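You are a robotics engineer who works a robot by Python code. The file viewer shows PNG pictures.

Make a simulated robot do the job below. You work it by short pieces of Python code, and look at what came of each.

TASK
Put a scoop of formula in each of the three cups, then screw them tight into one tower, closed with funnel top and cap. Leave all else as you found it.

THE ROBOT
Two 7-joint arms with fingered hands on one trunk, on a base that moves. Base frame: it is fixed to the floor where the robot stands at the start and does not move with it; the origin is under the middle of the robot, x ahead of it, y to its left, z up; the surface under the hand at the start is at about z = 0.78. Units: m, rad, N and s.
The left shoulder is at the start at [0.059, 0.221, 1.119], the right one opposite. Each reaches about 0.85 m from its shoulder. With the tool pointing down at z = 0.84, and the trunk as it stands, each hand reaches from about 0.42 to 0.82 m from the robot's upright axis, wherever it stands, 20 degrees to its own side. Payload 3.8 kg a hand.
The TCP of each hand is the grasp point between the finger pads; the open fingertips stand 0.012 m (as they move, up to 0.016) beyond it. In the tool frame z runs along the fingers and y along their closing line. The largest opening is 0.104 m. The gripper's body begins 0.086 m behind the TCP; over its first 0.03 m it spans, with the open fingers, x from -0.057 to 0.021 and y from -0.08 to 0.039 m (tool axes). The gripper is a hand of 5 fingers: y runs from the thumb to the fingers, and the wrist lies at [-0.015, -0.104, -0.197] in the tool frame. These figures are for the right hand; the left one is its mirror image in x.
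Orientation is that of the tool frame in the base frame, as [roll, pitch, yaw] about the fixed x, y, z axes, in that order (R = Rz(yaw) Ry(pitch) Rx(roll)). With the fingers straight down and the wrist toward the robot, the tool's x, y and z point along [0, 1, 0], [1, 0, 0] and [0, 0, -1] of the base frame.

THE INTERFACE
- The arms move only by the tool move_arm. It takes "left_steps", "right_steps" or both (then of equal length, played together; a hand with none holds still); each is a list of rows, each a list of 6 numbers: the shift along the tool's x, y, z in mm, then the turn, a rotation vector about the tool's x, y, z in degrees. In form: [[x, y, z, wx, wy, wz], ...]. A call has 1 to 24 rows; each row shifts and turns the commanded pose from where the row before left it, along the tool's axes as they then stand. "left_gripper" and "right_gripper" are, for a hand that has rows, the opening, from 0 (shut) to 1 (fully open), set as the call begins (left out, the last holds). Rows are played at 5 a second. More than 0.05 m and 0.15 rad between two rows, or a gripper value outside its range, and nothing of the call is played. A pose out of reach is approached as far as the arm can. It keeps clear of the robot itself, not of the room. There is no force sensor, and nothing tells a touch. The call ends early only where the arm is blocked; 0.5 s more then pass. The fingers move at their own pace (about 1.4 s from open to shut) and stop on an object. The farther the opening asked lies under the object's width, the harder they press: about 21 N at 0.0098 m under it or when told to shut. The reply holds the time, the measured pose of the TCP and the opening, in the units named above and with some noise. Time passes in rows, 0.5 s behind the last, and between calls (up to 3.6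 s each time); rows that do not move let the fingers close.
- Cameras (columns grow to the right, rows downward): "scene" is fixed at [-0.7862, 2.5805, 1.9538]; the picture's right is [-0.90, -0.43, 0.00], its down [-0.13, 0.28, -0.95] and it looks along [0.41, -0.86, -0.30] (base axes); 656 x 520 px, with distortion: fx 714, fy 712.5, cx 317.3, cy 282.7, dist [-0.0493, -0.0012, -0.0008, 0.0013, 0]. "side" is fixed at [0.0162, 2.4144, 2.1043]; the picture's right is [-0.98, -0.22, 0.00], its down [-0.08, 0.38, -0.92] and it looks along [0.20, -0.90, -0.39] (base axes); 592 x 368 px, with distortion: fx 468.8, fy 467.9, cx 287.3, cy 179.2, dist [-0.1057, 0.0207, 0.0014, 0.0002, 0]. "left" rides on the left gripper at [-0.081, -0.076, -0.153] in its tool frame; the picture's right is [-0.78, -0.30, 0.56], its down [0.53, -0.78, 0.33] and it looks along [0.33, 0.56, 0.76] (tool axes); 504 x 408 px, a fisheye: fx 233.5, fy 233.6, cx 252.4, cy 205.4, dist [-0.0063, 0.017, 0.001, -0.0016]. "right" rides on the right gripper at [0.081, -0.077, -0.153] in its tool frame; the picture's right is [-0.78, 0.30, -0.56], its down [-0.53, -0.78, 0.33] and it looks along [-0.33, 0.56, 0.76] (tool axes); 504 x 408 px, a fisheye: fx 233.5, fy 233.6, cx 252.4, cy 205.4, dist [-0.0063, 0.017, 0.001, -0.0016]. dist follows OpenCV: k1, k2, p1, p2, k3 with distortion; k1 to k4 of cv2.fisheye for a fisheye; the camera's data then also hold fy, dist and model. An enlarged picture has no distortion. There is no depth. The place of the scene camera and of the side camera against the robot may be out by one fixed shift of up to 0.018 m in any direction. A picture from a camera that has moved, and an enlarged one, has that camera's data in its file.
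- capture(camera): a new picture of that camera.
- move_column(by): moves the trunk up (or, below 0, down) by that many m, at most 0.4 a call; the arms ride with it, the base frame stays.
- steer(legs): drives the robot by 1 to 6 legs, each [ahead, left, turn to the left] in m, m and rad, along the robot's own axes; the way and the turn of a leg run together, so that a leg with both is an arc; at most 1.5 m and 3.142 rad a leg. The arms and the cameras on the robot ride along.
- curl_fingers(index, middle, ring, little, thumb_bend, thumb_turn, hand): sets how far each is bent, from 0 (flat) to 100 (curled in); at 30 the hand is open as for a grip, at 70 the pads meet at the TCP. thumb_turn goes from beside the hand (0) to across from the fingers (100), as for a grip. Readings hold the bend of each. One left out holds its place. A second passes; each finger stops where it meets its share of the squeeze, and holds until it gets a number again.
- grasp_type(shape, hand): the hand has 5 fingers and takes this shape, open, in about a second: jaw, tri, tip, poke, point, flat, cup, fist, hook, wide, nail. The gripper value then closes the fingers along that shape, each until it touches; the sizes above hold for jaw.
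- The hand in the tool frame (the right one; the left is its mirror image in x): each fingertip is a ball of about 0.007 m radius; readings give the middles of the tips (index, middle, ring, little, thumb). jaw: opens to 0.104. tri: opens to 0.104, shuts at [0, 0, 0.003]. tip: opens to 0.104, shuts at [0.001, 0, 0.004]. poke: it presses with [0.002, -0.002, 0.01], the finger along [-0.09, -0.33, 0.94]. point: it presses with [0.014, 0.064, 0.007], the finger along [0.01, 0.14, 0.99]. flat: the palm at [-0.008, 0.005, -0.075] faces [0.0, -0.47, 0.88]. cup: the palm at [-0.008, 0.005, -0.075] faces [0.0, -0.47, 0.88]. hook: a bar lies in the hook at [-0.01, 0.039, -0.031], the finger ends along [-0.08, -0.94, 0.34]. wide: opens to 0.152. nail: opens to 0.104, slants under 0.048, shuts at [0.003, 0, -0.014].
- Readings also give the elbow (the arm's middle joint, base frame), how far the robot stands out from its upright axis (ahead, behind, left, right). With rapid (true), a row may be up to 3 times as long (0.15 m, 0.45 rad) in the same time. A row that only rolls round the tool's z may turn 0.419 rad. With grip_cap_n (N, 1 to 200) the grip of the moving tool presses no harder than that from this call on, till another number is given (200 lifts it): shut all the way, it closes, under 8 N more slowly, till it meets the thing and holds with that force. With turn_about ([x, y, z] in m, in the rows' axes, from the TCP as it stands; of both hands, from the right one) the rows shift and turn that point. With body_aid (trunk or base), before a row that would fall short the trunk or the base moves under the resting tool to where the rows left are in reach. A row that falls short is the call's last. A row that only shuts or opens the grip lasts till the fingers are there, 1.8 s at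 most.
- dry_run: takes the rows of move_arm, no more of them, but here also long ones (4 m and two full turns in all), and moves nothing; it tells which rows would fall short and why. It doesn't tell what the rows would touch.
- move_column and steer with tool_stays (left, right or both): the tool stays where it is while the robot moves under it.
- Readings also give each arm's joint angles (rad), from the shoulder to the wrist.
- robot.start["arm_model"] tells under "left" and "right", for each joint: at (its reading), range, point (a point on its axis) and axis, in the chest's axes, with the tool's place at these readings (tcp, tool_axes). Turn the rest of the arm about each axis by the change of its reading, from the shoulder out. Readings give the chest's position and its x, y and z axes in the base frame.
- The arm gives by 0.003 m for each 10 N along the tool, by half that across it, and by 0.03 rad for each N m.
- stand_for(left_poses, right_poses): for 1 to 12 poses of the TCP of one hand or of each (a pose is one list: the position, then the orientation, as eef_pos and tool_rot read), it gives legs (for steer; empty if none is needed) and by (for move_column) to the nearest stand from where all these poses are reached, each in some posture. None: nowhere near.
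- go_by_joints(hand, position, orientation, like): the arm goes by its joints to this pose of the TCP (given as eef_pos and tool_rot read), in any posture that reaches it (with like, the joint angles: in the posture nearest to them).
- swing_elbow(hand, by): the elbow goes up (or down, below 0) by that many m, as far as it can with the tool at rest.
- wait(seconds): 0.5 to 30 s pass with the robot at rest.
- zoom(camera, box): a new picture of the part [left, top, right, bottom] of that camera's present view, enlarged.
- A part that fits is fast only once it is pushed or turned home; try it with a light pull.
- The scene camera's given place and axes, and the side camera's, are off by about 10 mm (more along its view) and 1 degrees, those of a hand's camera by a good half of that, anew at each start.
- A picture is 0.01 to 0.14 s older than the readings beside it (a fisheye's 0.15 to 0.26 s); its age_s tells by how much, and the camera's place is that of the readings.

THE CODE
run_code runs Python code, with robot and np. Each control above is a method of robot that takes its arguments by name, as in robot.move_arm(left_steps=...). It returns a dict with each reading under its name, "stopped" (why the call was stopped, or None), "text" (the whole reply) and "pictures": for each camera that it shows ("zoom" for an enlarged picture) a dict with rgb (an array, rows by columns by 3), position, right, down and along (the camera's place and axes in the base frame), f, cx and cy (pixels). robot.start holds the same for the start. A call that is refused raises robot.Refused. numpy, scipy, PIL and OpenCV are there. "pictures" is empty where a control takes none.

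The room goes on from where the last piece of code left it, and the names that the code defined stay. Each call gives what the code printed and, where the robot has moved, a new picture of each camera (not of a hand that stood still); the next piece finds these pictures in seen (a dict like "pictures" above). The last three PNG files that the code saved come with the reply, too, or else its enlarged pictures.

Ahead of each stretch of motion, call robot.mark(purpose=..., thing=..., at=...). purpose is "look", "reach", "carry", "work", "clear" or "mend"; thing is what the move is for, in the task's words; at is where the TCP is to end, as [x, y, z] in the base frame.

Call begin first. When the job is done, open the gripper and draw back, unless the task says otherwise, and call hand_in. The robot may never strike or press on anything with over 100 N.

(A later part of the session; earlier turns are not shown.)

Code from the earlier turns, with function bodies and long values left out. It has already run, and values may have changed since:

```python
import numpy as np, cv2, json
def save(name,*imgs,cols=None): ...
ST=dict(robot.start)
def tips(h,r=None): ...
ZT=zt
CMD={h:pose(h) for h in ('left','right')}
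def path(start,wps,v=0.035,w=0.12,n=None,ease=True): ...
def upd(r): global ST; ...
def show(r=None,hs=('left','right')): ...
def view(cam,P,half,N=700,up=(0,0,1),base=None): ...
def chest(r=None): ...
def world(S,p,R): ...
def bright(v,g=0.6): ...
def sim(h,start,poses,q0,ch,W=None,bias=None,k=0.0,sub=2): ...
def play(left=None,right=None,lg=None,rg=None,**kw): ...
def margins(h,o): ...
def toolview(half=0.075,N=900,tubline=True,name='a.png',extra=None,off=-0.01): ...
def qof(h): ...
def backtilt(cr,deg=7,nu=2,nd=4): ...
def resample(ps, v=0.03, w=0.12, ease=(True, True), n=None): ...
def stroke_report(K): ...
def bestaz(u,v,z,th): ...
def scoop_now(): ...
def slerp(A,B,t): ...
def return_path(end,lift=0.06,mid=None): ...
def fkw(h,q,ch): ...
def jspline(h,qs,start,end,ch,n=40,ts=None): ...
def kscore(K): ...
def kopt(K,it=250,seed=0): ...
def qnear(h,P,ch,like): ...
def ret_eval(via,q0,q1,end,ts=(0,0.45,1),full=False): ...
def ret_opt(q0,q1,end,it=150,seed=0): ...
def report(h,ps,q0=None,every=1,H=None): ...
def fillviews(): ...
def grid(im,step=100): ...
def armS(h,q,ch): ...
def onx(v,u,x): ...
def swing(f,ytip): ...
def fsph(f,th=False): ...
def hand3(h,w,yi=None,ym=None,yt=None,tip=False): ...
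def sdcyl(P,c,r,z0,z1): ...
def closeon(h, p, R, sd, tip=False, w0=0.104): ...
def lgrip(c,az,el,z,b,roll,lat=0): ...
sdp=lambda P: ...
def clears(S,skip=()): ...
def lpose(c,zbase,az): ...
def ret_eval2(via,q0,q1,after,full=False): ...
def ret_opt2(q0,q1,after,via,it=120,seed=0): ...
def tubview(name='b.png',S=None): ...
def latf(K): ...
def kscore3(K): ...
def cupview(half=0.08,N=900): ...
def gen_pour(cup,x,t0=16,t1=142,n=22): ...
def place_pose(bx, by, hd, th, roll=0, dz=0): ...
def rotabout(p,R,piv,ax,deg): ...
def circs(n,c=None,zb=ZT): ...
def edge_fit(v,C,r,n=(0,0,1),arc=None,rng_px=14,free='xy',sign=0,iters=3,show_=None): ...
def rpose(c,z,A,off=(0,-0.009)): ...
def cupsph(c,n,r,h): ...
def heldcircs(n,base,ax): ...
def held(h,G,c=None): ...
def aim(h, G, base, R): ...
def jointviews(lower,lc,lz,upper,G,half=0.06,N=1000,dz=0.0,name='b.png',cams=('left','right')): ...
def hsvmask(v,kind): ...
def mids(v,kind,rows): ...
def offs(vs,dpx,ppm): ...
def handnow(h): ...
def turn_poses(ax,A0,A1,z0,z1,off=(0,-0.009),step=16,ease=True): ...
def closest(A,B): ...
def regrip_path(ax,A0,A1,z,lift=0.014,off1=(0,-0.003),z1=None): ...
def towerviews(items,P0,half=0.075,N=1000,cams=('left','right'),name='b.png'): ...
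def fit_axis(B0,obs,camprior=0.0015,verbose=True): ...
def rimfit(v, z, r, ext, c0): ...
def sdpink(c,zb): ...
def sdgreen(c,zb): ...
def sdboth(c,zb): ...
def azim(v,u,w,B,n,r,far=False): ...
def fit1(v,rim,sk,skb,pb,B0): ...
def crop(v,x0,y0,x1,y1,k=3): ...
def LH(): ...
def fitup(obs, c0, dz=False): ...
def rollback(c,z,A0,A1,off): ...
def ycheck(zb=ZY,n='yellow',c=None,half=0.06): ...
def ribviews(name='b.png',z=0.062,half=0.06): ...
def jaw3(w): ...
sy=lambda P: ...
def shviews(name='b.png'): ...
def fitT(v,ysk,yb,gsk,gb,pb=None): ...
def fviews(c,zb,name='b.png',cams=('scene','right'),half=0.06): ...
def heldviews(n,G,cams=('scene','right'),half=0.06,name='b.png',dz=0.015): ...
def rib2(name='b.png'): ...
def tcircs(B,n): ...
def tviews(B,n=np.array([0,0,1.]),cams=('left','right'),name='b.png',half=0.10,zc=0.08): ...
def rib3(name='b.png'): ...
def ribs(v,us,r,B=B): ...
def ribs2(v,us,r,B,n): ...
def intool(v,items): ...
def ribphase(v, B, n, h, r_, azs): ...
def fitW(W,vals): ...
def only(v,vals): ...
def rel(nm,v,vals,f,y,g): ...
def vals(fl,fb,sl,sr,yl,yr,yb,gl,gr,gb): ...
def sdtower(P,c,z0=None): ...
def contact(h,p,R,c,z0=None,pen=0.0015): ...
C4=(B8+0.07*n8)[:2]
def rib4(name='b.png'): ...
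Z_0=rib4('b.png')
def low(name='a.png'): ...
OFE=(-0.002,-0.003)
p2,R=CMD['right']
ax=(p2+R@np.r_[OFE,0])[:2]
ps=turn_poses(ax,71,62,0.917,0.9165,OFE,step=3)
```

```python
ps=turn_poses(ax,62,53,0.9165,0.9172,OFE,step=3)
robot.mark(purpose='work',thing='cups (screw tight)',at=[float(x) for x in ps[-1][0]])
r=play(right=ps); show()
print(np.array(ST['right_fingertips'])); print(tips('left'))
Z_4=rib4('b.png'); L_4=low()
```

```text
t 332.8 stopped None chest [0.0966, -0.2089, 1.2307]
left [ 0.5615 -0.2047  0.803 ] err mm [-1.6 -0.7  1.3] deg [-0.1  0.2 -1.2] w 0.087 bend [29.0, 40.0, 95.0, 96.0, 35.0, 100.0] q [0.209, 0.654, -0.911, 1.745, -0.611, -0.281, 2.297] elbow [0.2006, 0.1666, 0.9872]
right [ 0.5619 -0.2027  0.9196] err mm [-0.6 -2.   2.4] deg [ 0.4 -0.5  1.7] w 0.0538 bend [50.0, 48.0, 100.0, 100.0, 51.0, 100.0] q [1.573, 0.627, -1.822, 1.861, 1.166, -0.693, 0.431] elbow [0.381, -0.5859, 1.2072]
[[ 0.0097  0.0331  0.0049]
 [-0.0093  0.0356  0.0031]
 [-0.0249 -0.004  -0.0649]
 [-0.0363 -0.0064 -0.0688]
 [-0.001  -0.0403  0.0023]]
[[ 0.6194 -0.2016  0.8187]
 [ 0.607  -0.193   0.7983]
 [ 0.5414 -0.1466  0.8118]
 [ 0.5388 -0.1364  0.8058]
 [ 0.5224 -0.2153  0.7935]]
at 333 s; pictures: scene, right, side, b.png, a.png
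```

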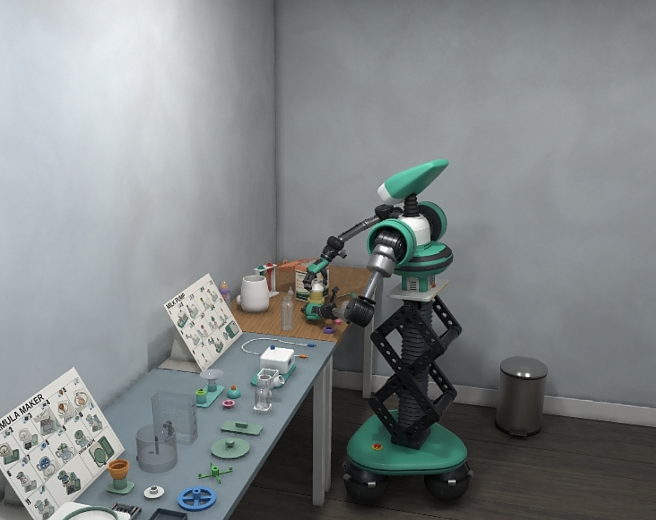

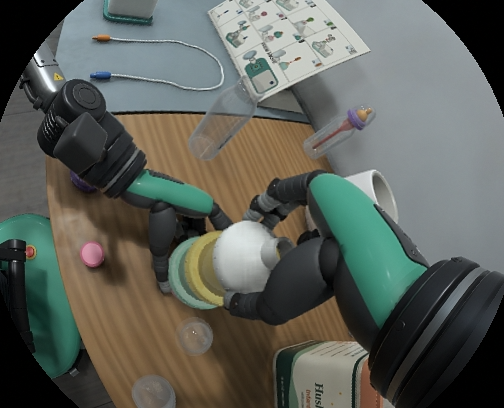

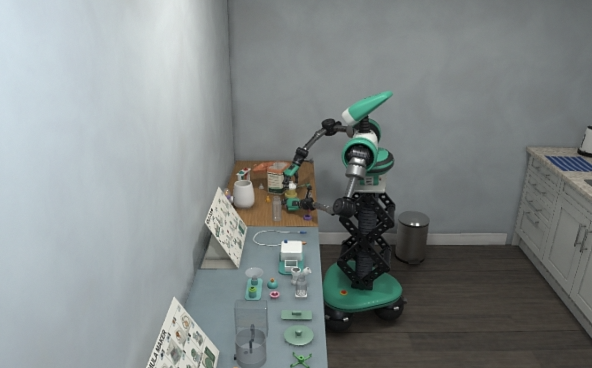

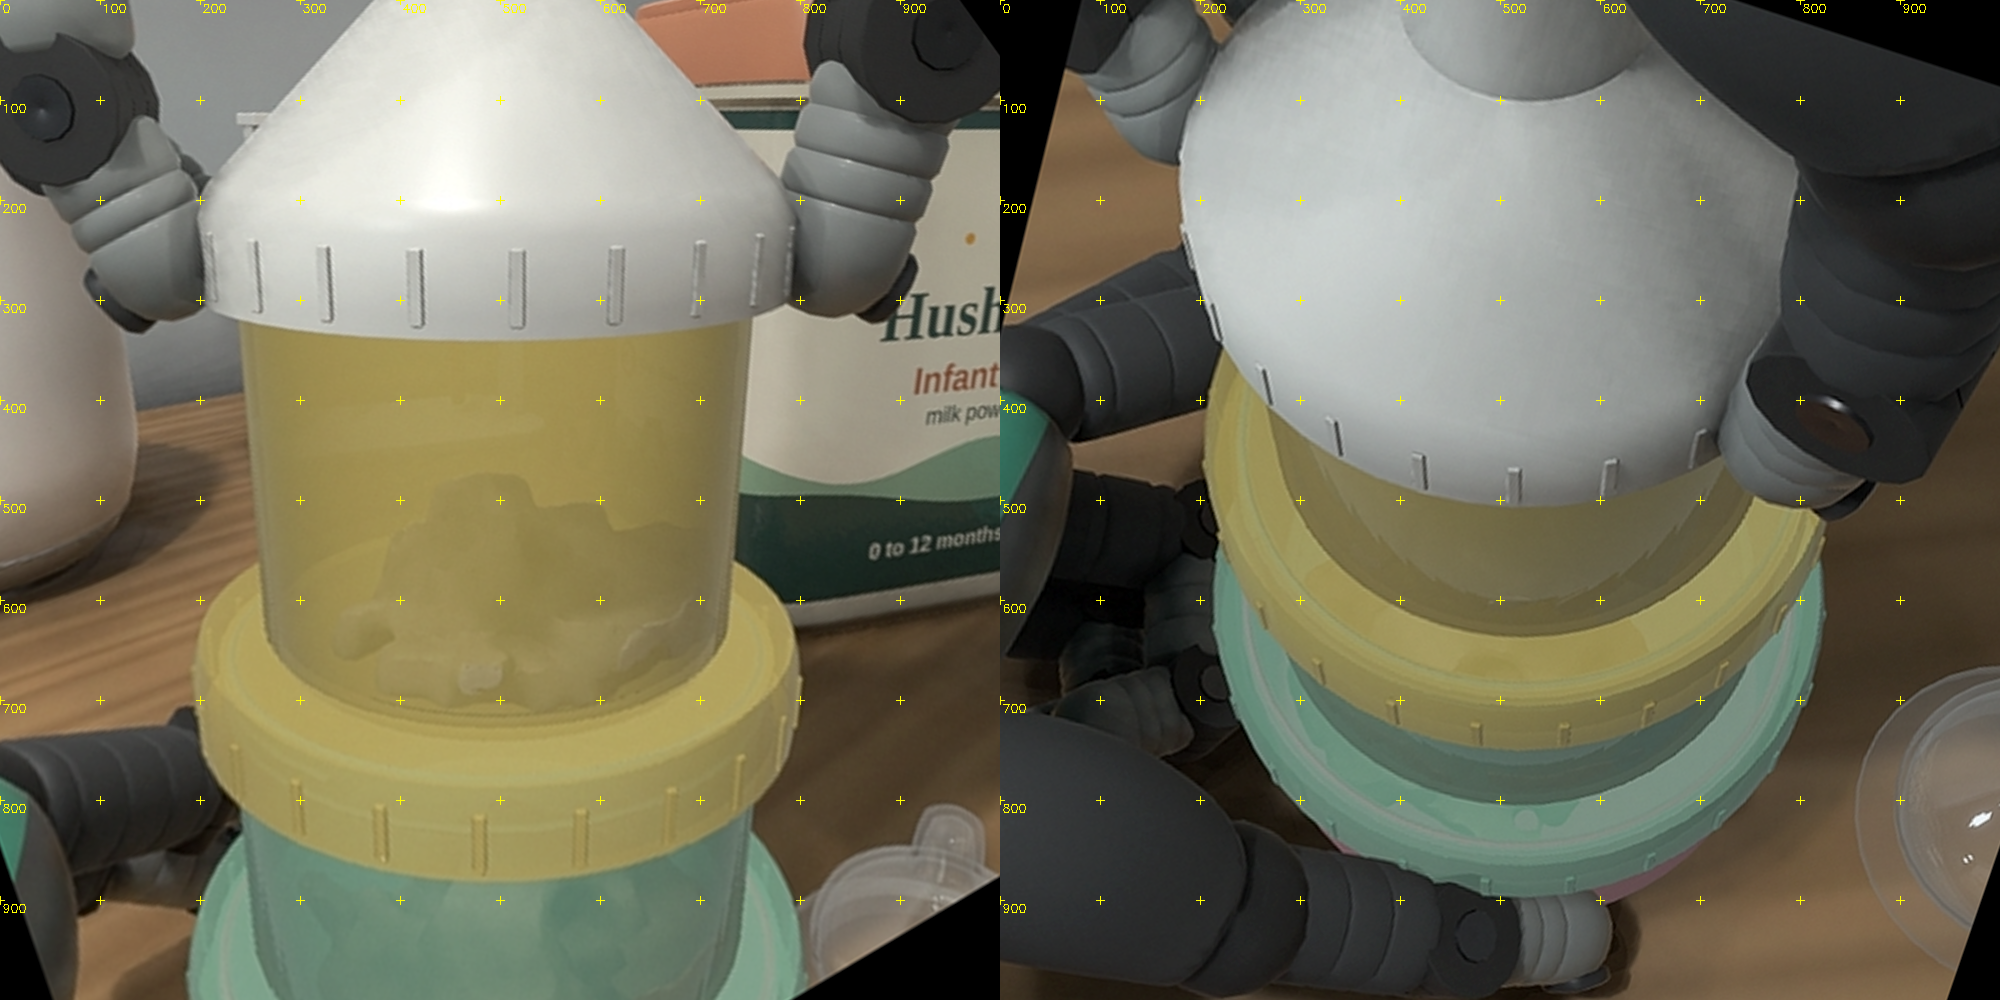

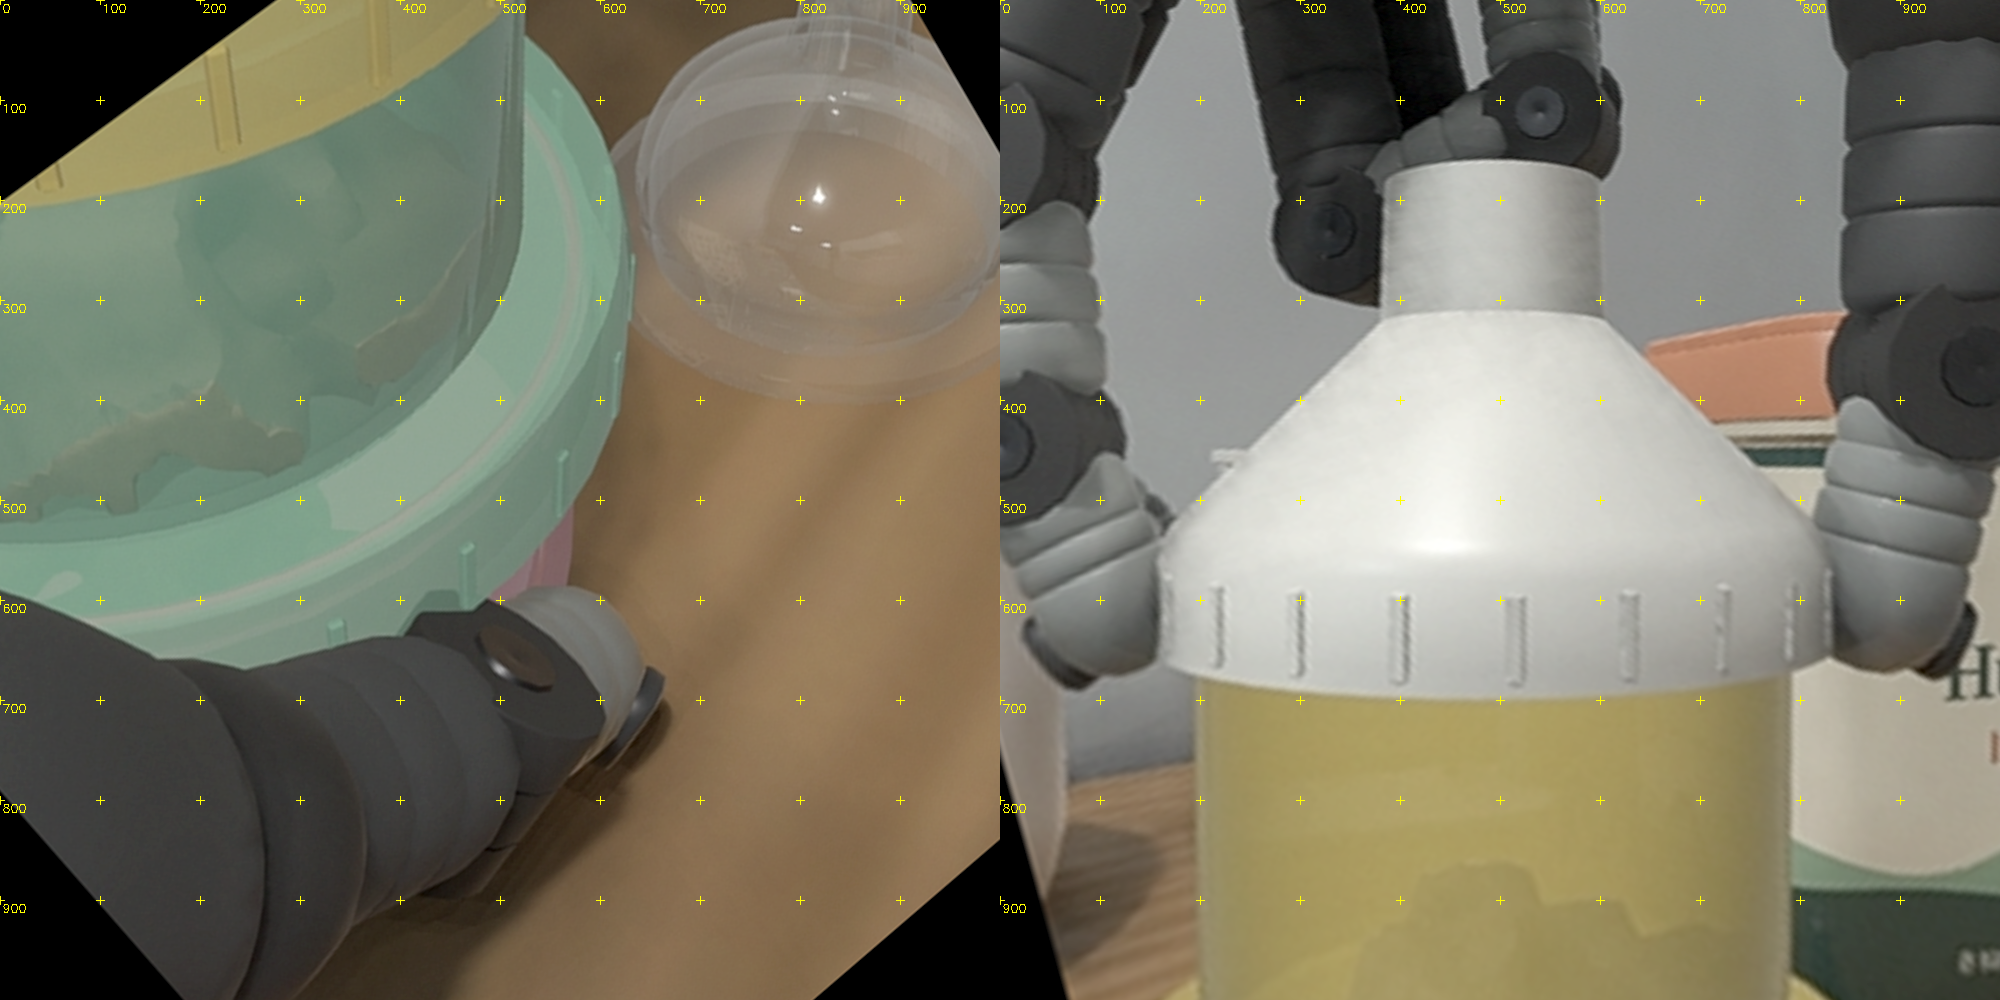

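```python
ps=turn_poses(ax,53,46,0.9172,0.9172,OFE,step=3)
robot.mark(purpose='work',thing='cups (screw tight)',at=[float(x) for x in ps[-1][0]])
r=play(right=ps); show()
print(np.array(ST['right_fingertips'])); print(tips('left'))
Z_5=rib4('b.png'); L_5=low()
```

```text
t 334.3 stopped None chest [0.0967, -0.2102, 1.2289]
left [ 0.5611 -0.2038  0.8016] err mm [-2.   0.2 -0.1] deg [-0.1  0.4 -0.5] w 0.0848 bend [31.0, 41.0, 95.0, 96.0, 33.0, 100.0] q [0.204, 0.658, -0.908, 1.754, -0.609, -0.291, 2.297] elbow [0.1976, 0.171, 0.9868]
right [ 0.5635 -0.2048  0.9211] err mm [ 0.6 -4.   3.9] deg [ 0.2 -0.3  1.2] w 0.0538 bend [50.0, 49.0, 100.0, 100.0, 51.0, 98.0] q [1.573, 0.627, -1.824, 1.892, 1.033, -0.75, 0.658] elbow [0.3844, -0.583, 1.2033]
[[ 0.0081  0.0311  0.0036]
 [-0.0092  0.0353  0.0047]
 [-0.0249 -0.004  -0.0649]
 [-0.0363 -0.0064 -0.0688]
 [ 0.0032 -0.0403  0.0029]]
[[ 0.6177 -0.1998  0.8155]
 [ 0.6055 -0.1908  0.7953]
 [ 0.5403 -0.146   0.8105]
 [ 0.5377 -0.1357  0.8045]
 [ 0.5222 -0.2162  0.7911]]
at 335 s; pictures: scene, right, side, b.png, a.png
```

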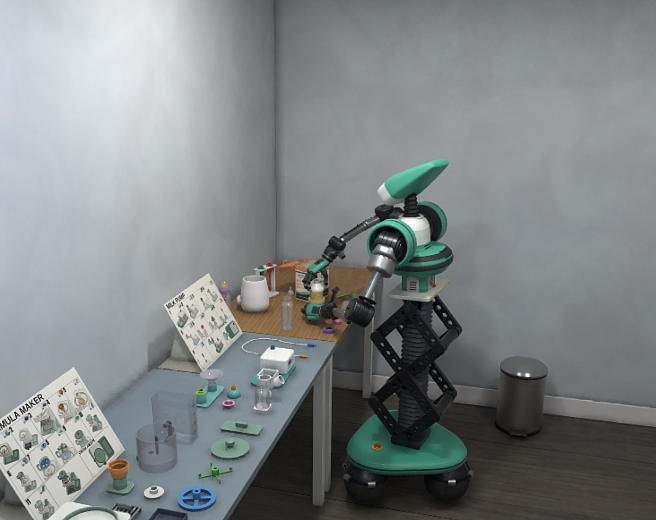

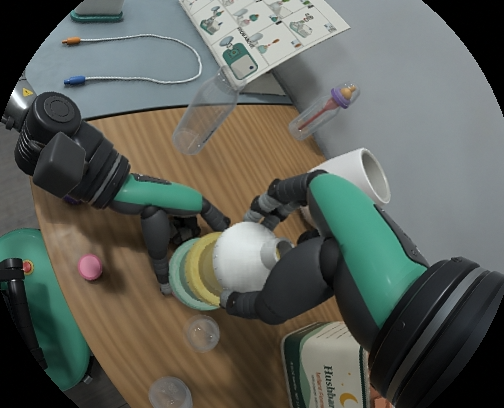

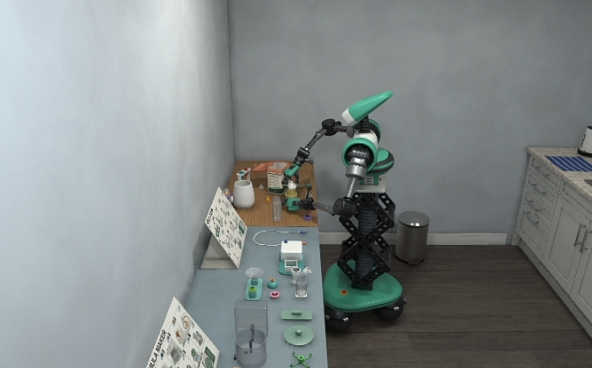

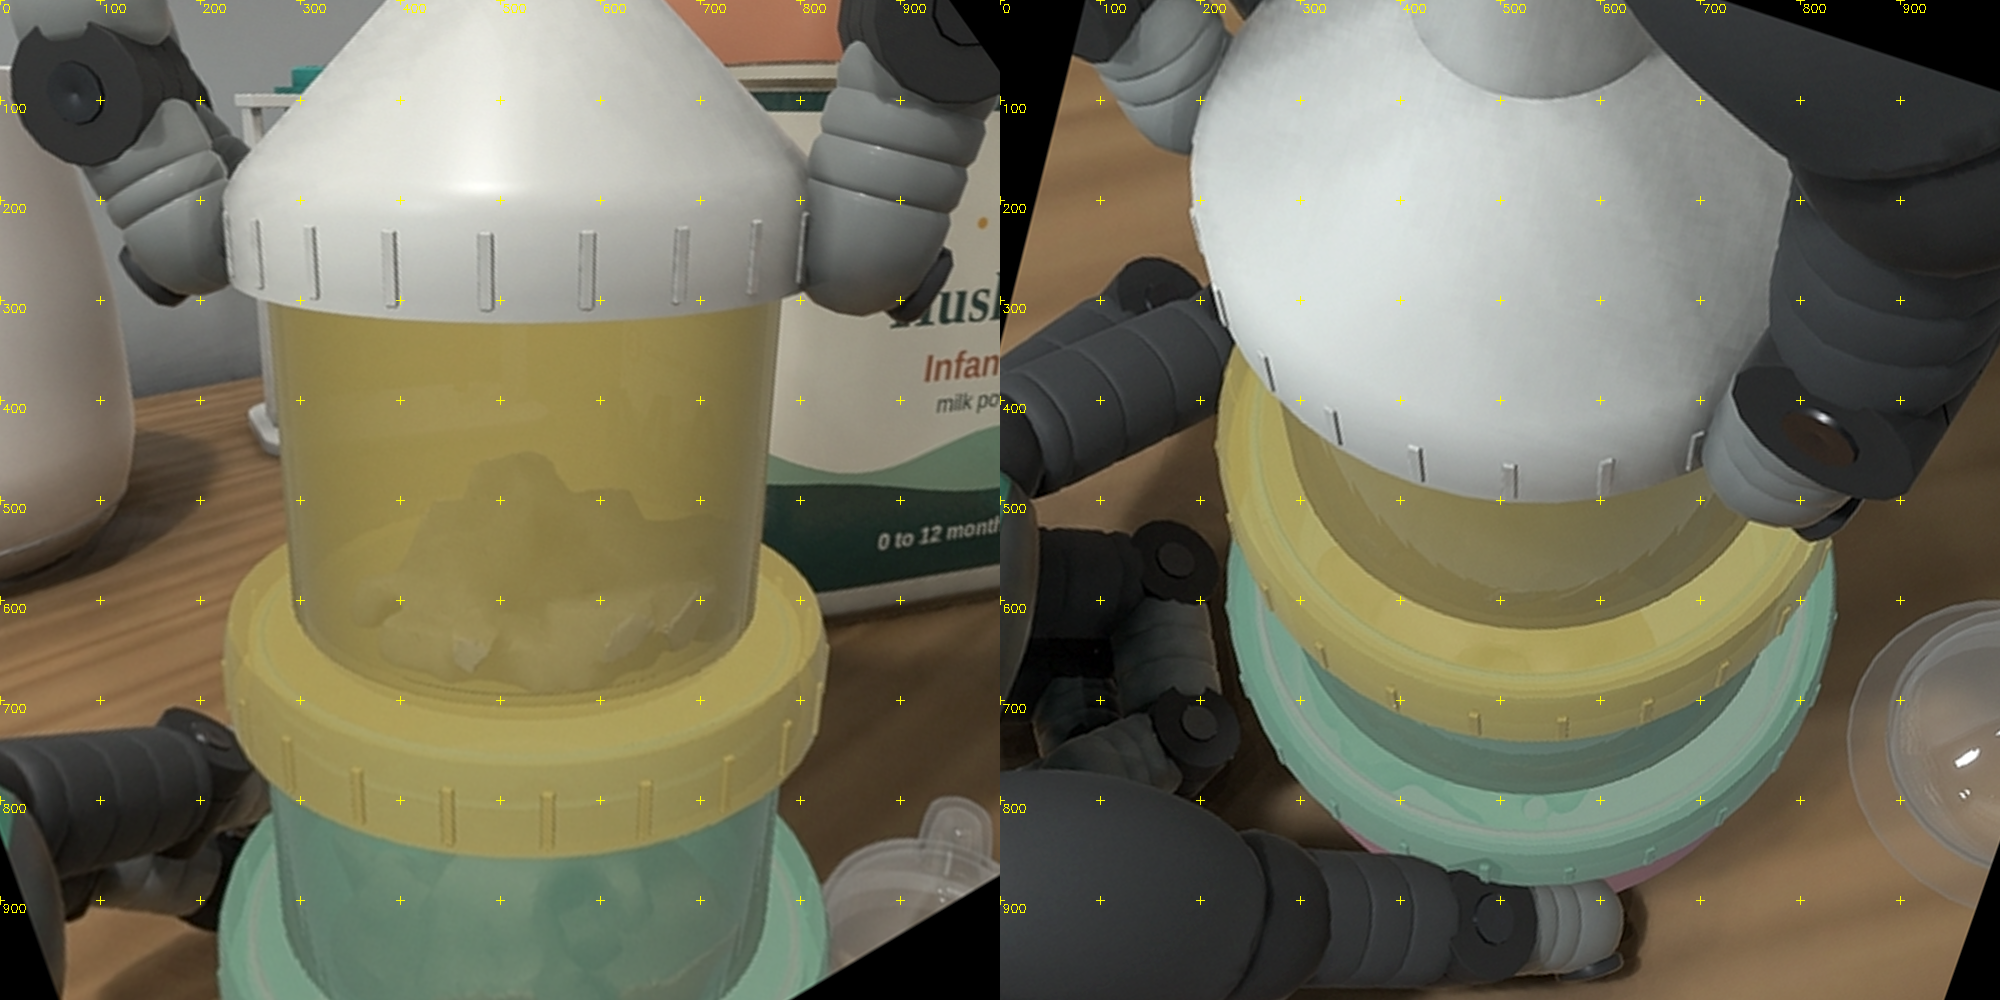

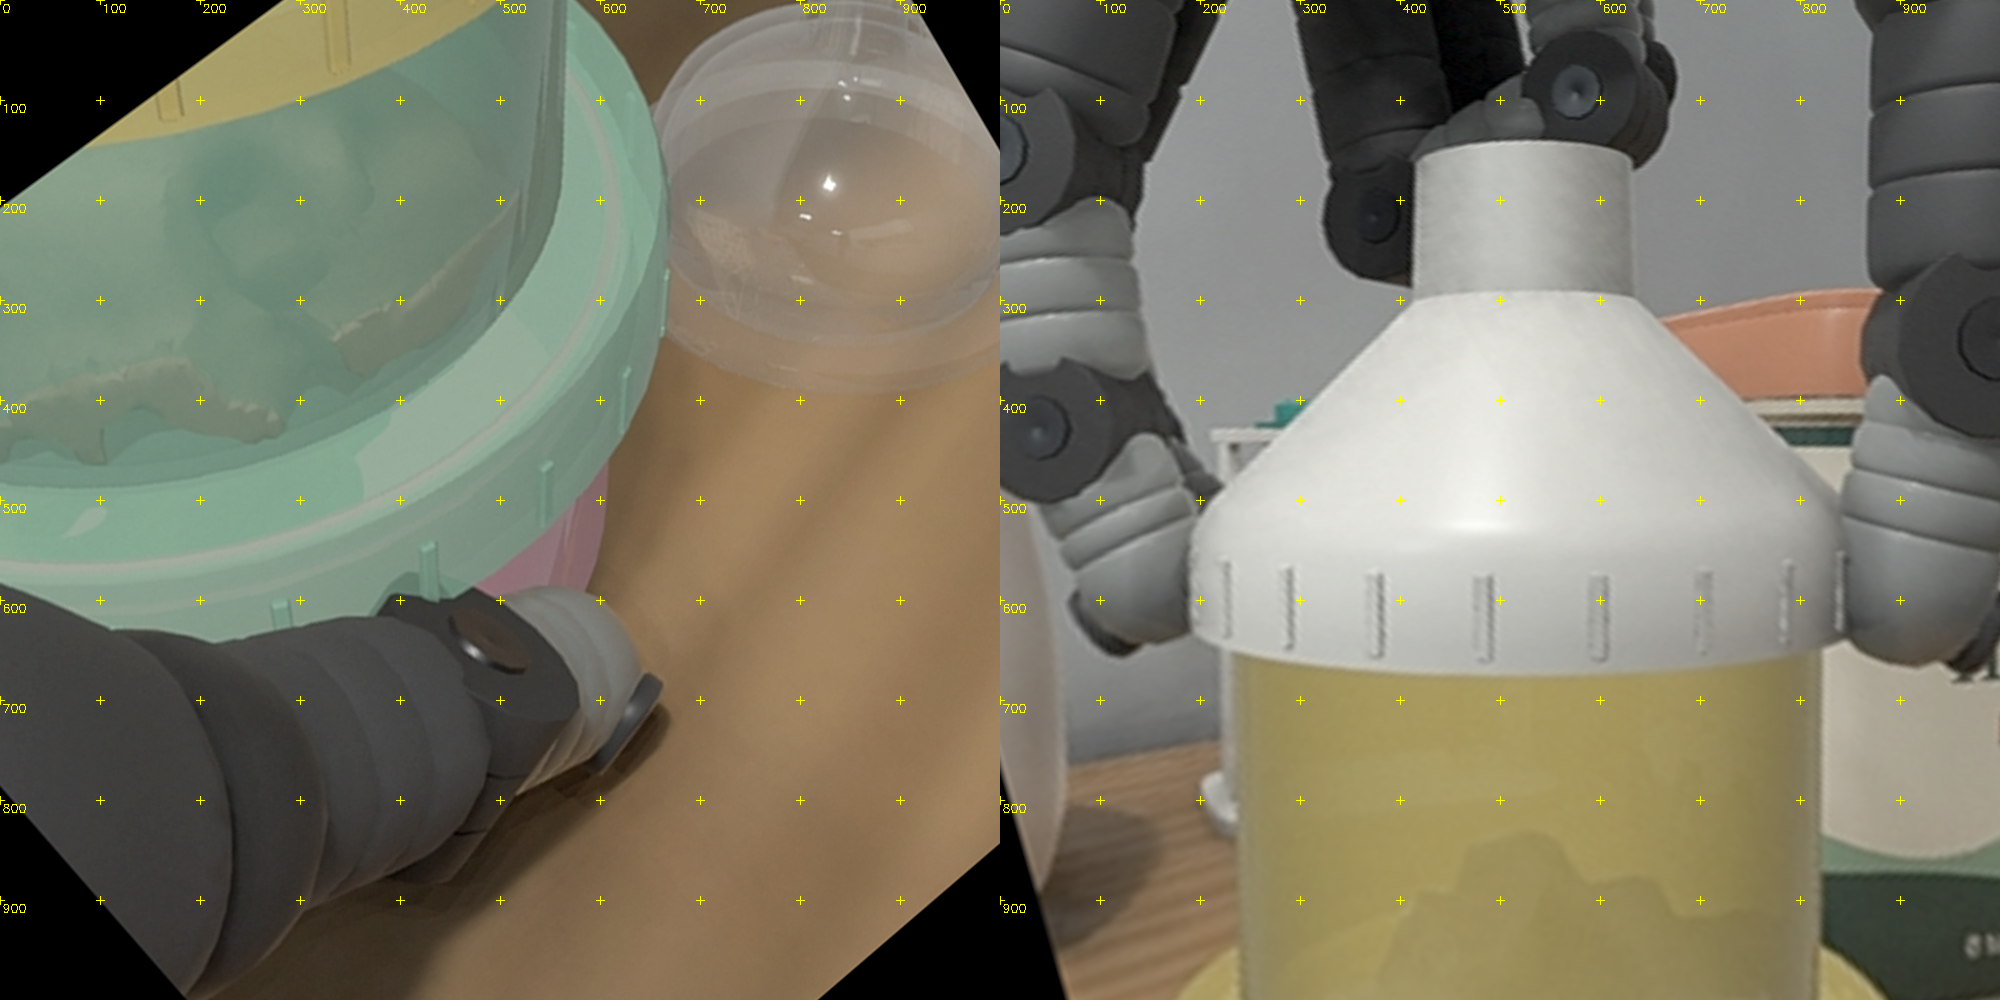

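```python
B,n=rel('Z5',Z_5[1],vals(190,502,416,656,217,None,741,226,837,886),[(417,464),(510,481),(607,475)],[(475,724),(563,727),(647,712)],[(486,874),(570,877),(650,857)])
B,n=rel('Z4',Z_4[1],vals(179,506,405,648,205,None,750,213,826,897),[(420,472),(514,485),(610,477)],[(477,734),(565,735),(649,716)],[(487,886),(570,886),(651,863)])
B,n=rel('Z0',Z_0[1],vals(175,546,395,656,202,836,777,211,831,915),[(439,518),(535,527),(630,513)],[(411,746),(497,763),(585,758)],[(425,893),(508,906),(592,901)])
vs=[view(c,np.r_[C4,ZT+0.09],0.11,N=1000) for c in ('scene','side','left','right')]
save('a.png',*[grid(bright(v,0.85)['rgb'].copy()) for v in vs[:2]])
save('b.png',*[grid(bright(v,0.85)['rgb'].copy()) for v in vs[2:]])
```

```text
res [ 0.   0.2 -1.6  1.7 -0.3 -0.6  0.9 -0.7  0.4] cam [ 0. -0. -0.]
base [ 0.5678 -0.2113  0.7797] lean deg [0.3 0.5]
Z5 [158.7 173.4 188.4] [167.4 182.4 197.2] [169.2 184.1 198.9] f-y 6.2 y-g 13.3
res [-0.   0.3 -1.2  1.4 -0.4 -0.8  0.9 -0.7  0.5] cam [ 0. -0.  0.]
base [ 0.5667 -0.2088  0.7801] lean deg [0.4 0.2]
Z4 [168.4 183.1 197.9] [177.2 192.1 207. ] [179.  193.7 208.8] f-y 6.0 y-g 13.3
res [-0.   0.4  0.3 -0.8 -0.5  1.9 -1.   0.5 -1.4  0.5] cam [ 0. -0.  0.]
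base [ 0.5656 -0.2074  0.781 ] lean deg [-0.1  0.2]
Z0 [218.4 233.2 248. ] [212.5 227.4 242.3] [214.6 229.4 244.3] f-y 5.8 y-g 13.0
at 335 s; pictures: a.png, b.png
```

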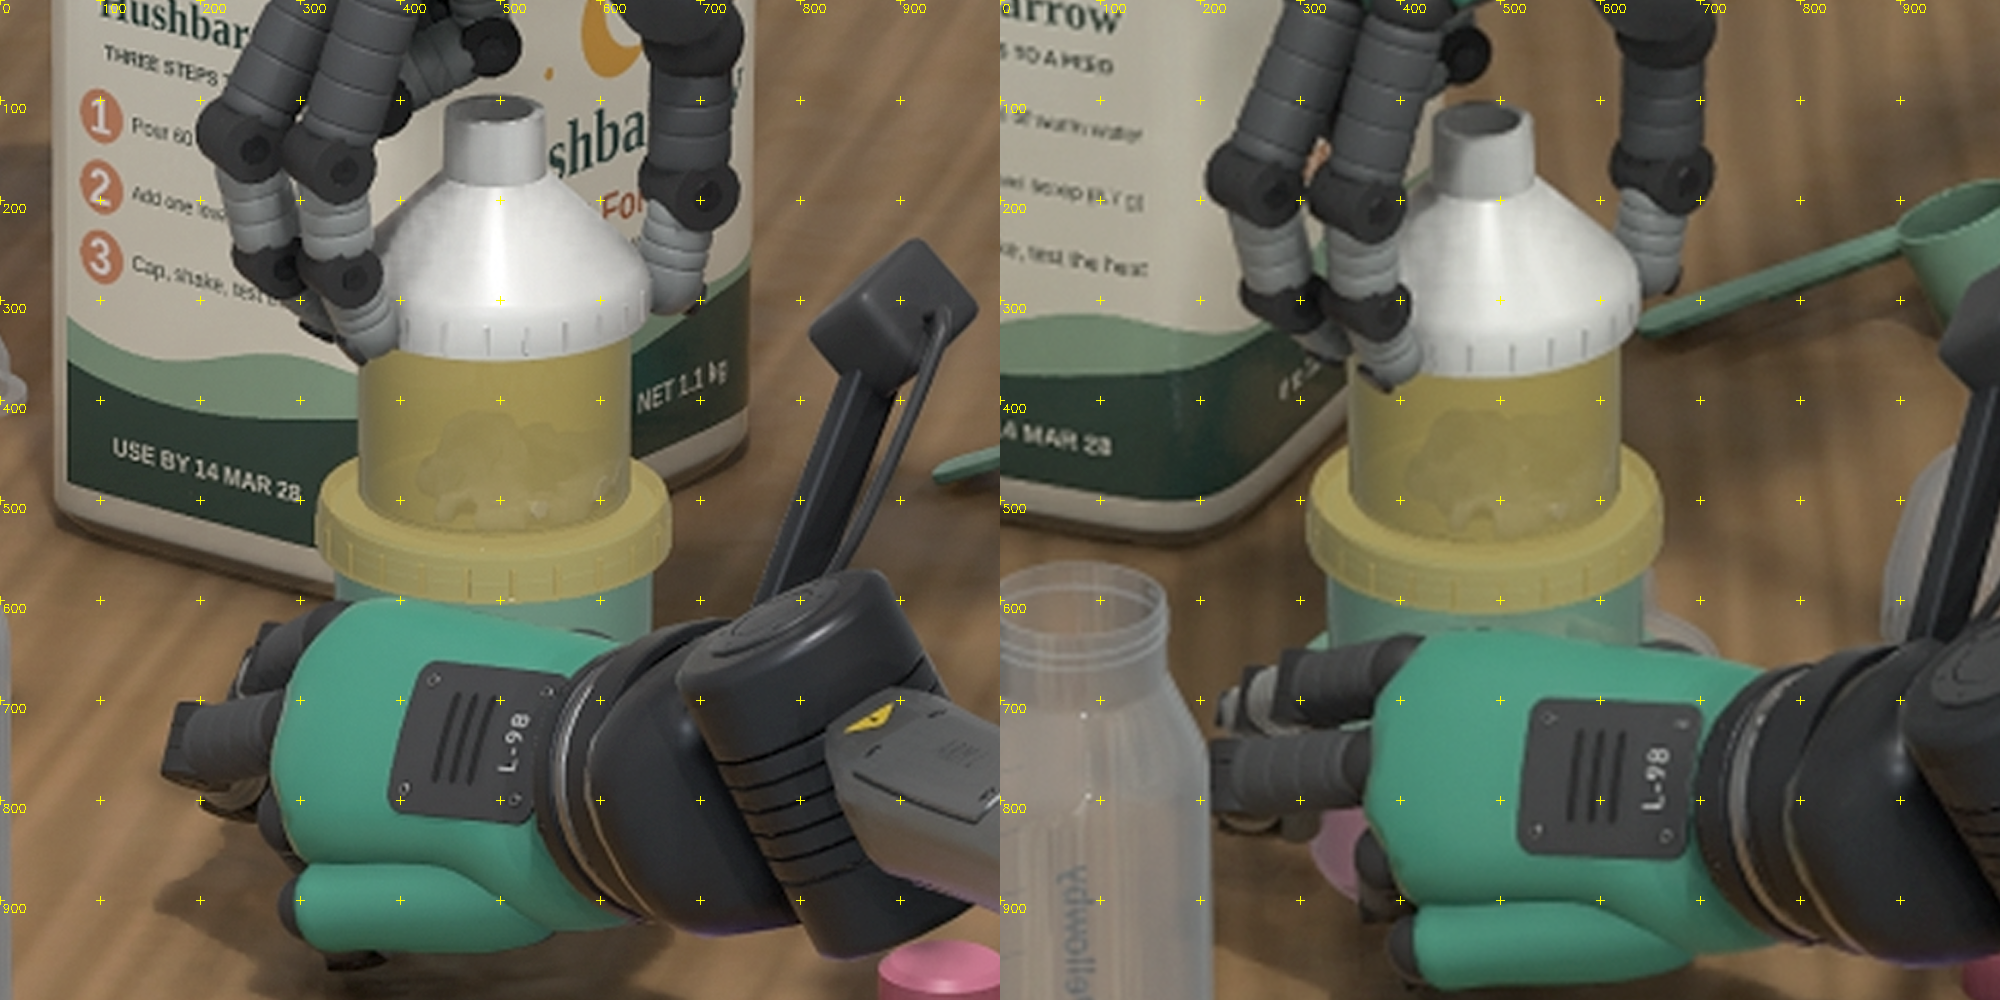

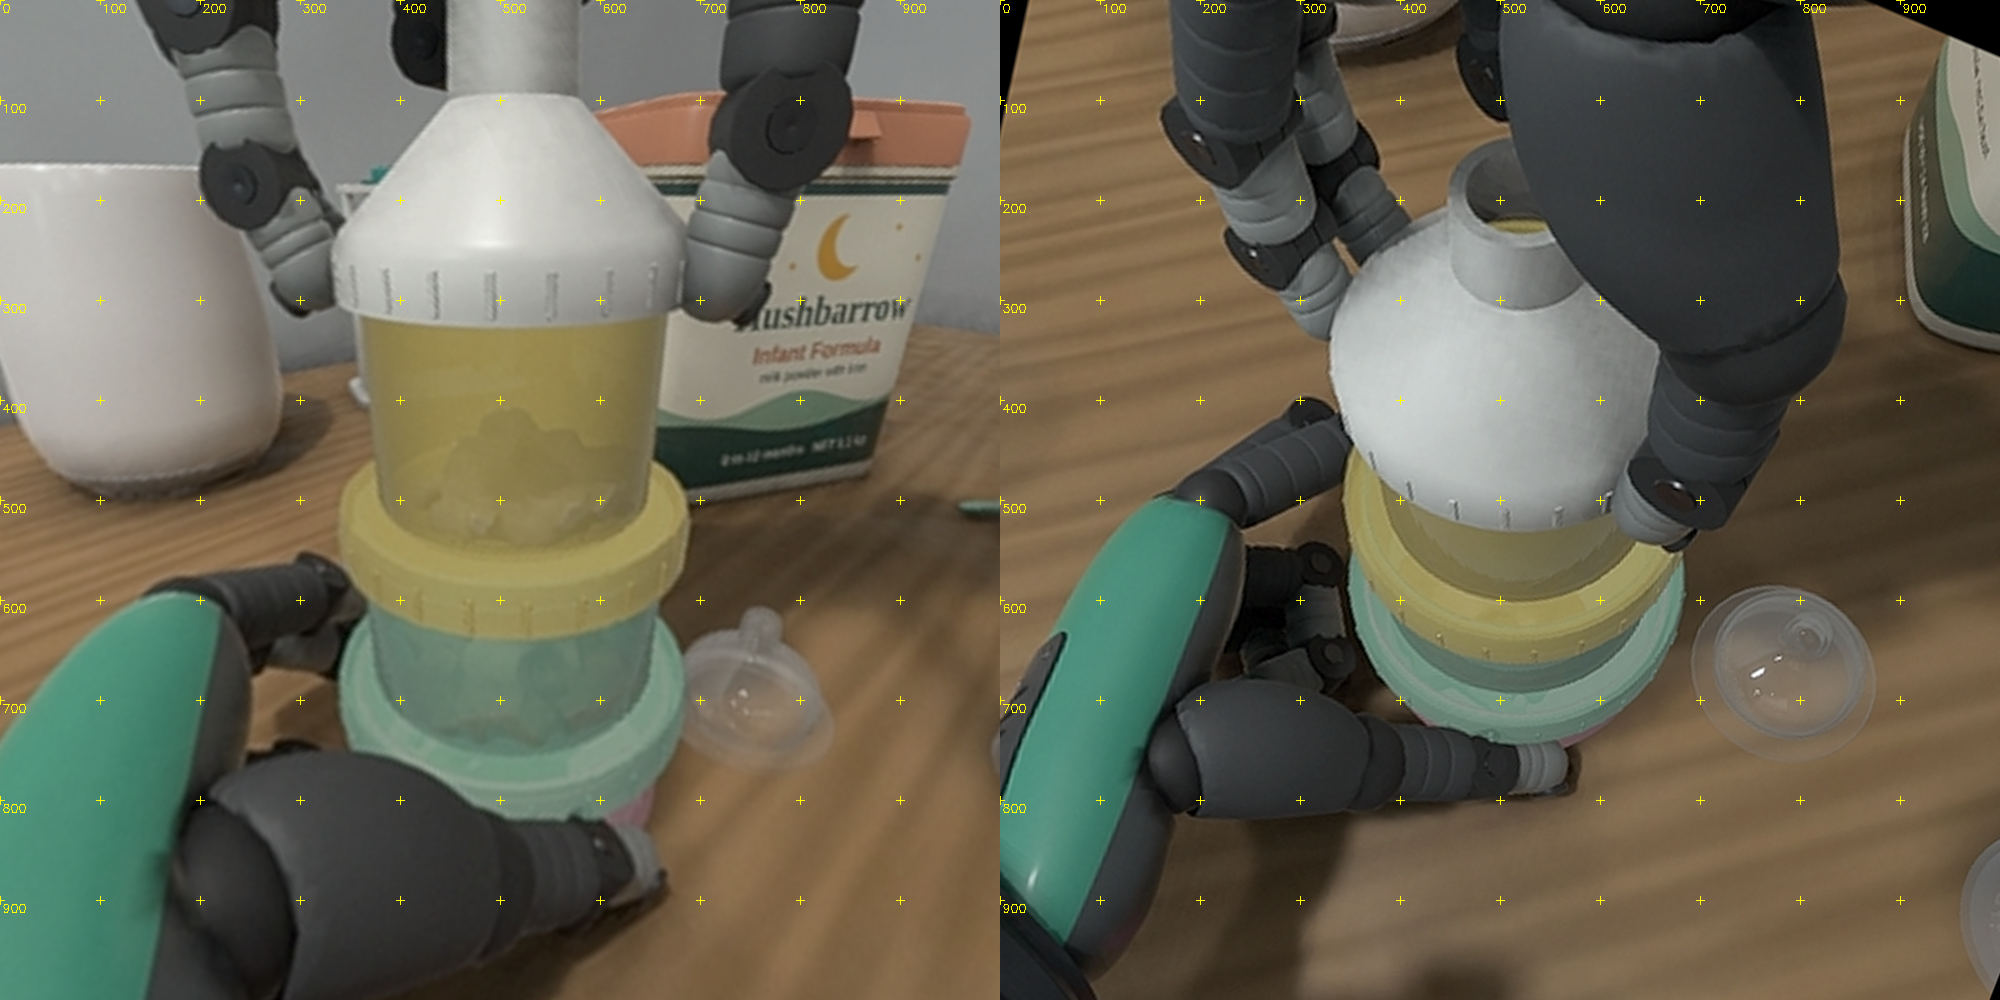

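```python
ch=chest(); p,R=CMD['left']; d=np.array([np.cos(np.radians(108)),np.sin(np.radians(108)),0])
C5=np.array([0.566,-0.2105])
for k in (0,0.015,0.03,0.045,0.06):
    P=p+k*d+[0,0,min(k,0.03)*0.3]; S=world(hand3('left',0.104),P,R); o=sim('left',None,[(P,R)],qof('left'),ch)
    print(k,clears(S),round((sdtower(S[:,:3],C5)-S[:,3]).min()*1e3,1),clears(armS('left',o[-1,:7],ch))[:2],margins('left',o).min().round(2))
```

```text
0 [('table', 3), ('purple', 25), ('cap', 43)] 4.9 [('purple', 39), ('table', 59)] 0.7
0.015 [('table', 7), ('purple', 26), ('cap', 36)] 6.0 [('purple', 44), ('table', 64)] 0.69
0.03 [('table', 12), ('purple', 29), ('cap', 33)] 11.7 [('purple', 50), ('table', 68)] 0.68
0.045 [('table', 12), ('purple', 29), ('cap', 30)] 19.1 [('purple', 53), ('table', 68)] 0.65
0.06 [('table', 12), ('purple', 29), ('cap', 29)] 28.7 [('purple', 59), ('table', 68)] 0.63
at 335 s; pictures: none, as the robot has not moved
```

```python
p,R=CMD['left']; PL0=p.copy(); tg=p+0.05*d+[0,0,0.01]
robot.mark(purpose='clear',thing='bottom cup',at=[float(x) for x in tg])
r=play(right=[rpose(ax,0.9175,50,OFE),rpose(ax,0.918,53,OFE)])
r=robot.curl_fingers(middle=30,thumb_bend=30,hand='left'); upd(r); print(ST['left_bend'])
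r=play(left=path(CMD['left'],[(tg,R)],v=0.02)); show()
vs=[view(c,np.r_[C5,ZT+0.03],0.065,N=1000) for c in ('left','scene')]
save('a.png',*[grid(bright(v,0.75)['rgb'].copy()) for v in vs])
```

```text
[32.0, 31.0, 95.0, 96.0, 35.0, 99.0]
t 338.3 stopped None chest [0.0968, -0.2101, 1.2305]
left [ 0.5471 -0.159   0.8105] err mm [-0.5 -2.6 -1.2] deg [-0.1  0.1  0.3] w 0.1022 bend [32.0, 30.0, 95.0, 96.0, 30.0, 96.0] q [0.072, 0.764, -0.784, 1.848, -0.637, -0.239, 2.33] elbow [0.1673, 0.1965, 1.0035]
right [ 0.5649 -0.2036  0.9209] err mm [ 2.4 -2.9  2.9] deg [ 0.2 -0.1 -0.2] w 0.0547 bend [50.0, 48.0, 100.0, 100.0, 49.0, 100.0] q [1.585, 0.625, -1.831, 1.862, 1.147, -0.702, 0.485] elbow [0.382, -0.586, 1.2045]
at 338 s; pictures: scene, right, left, side, a.png
```

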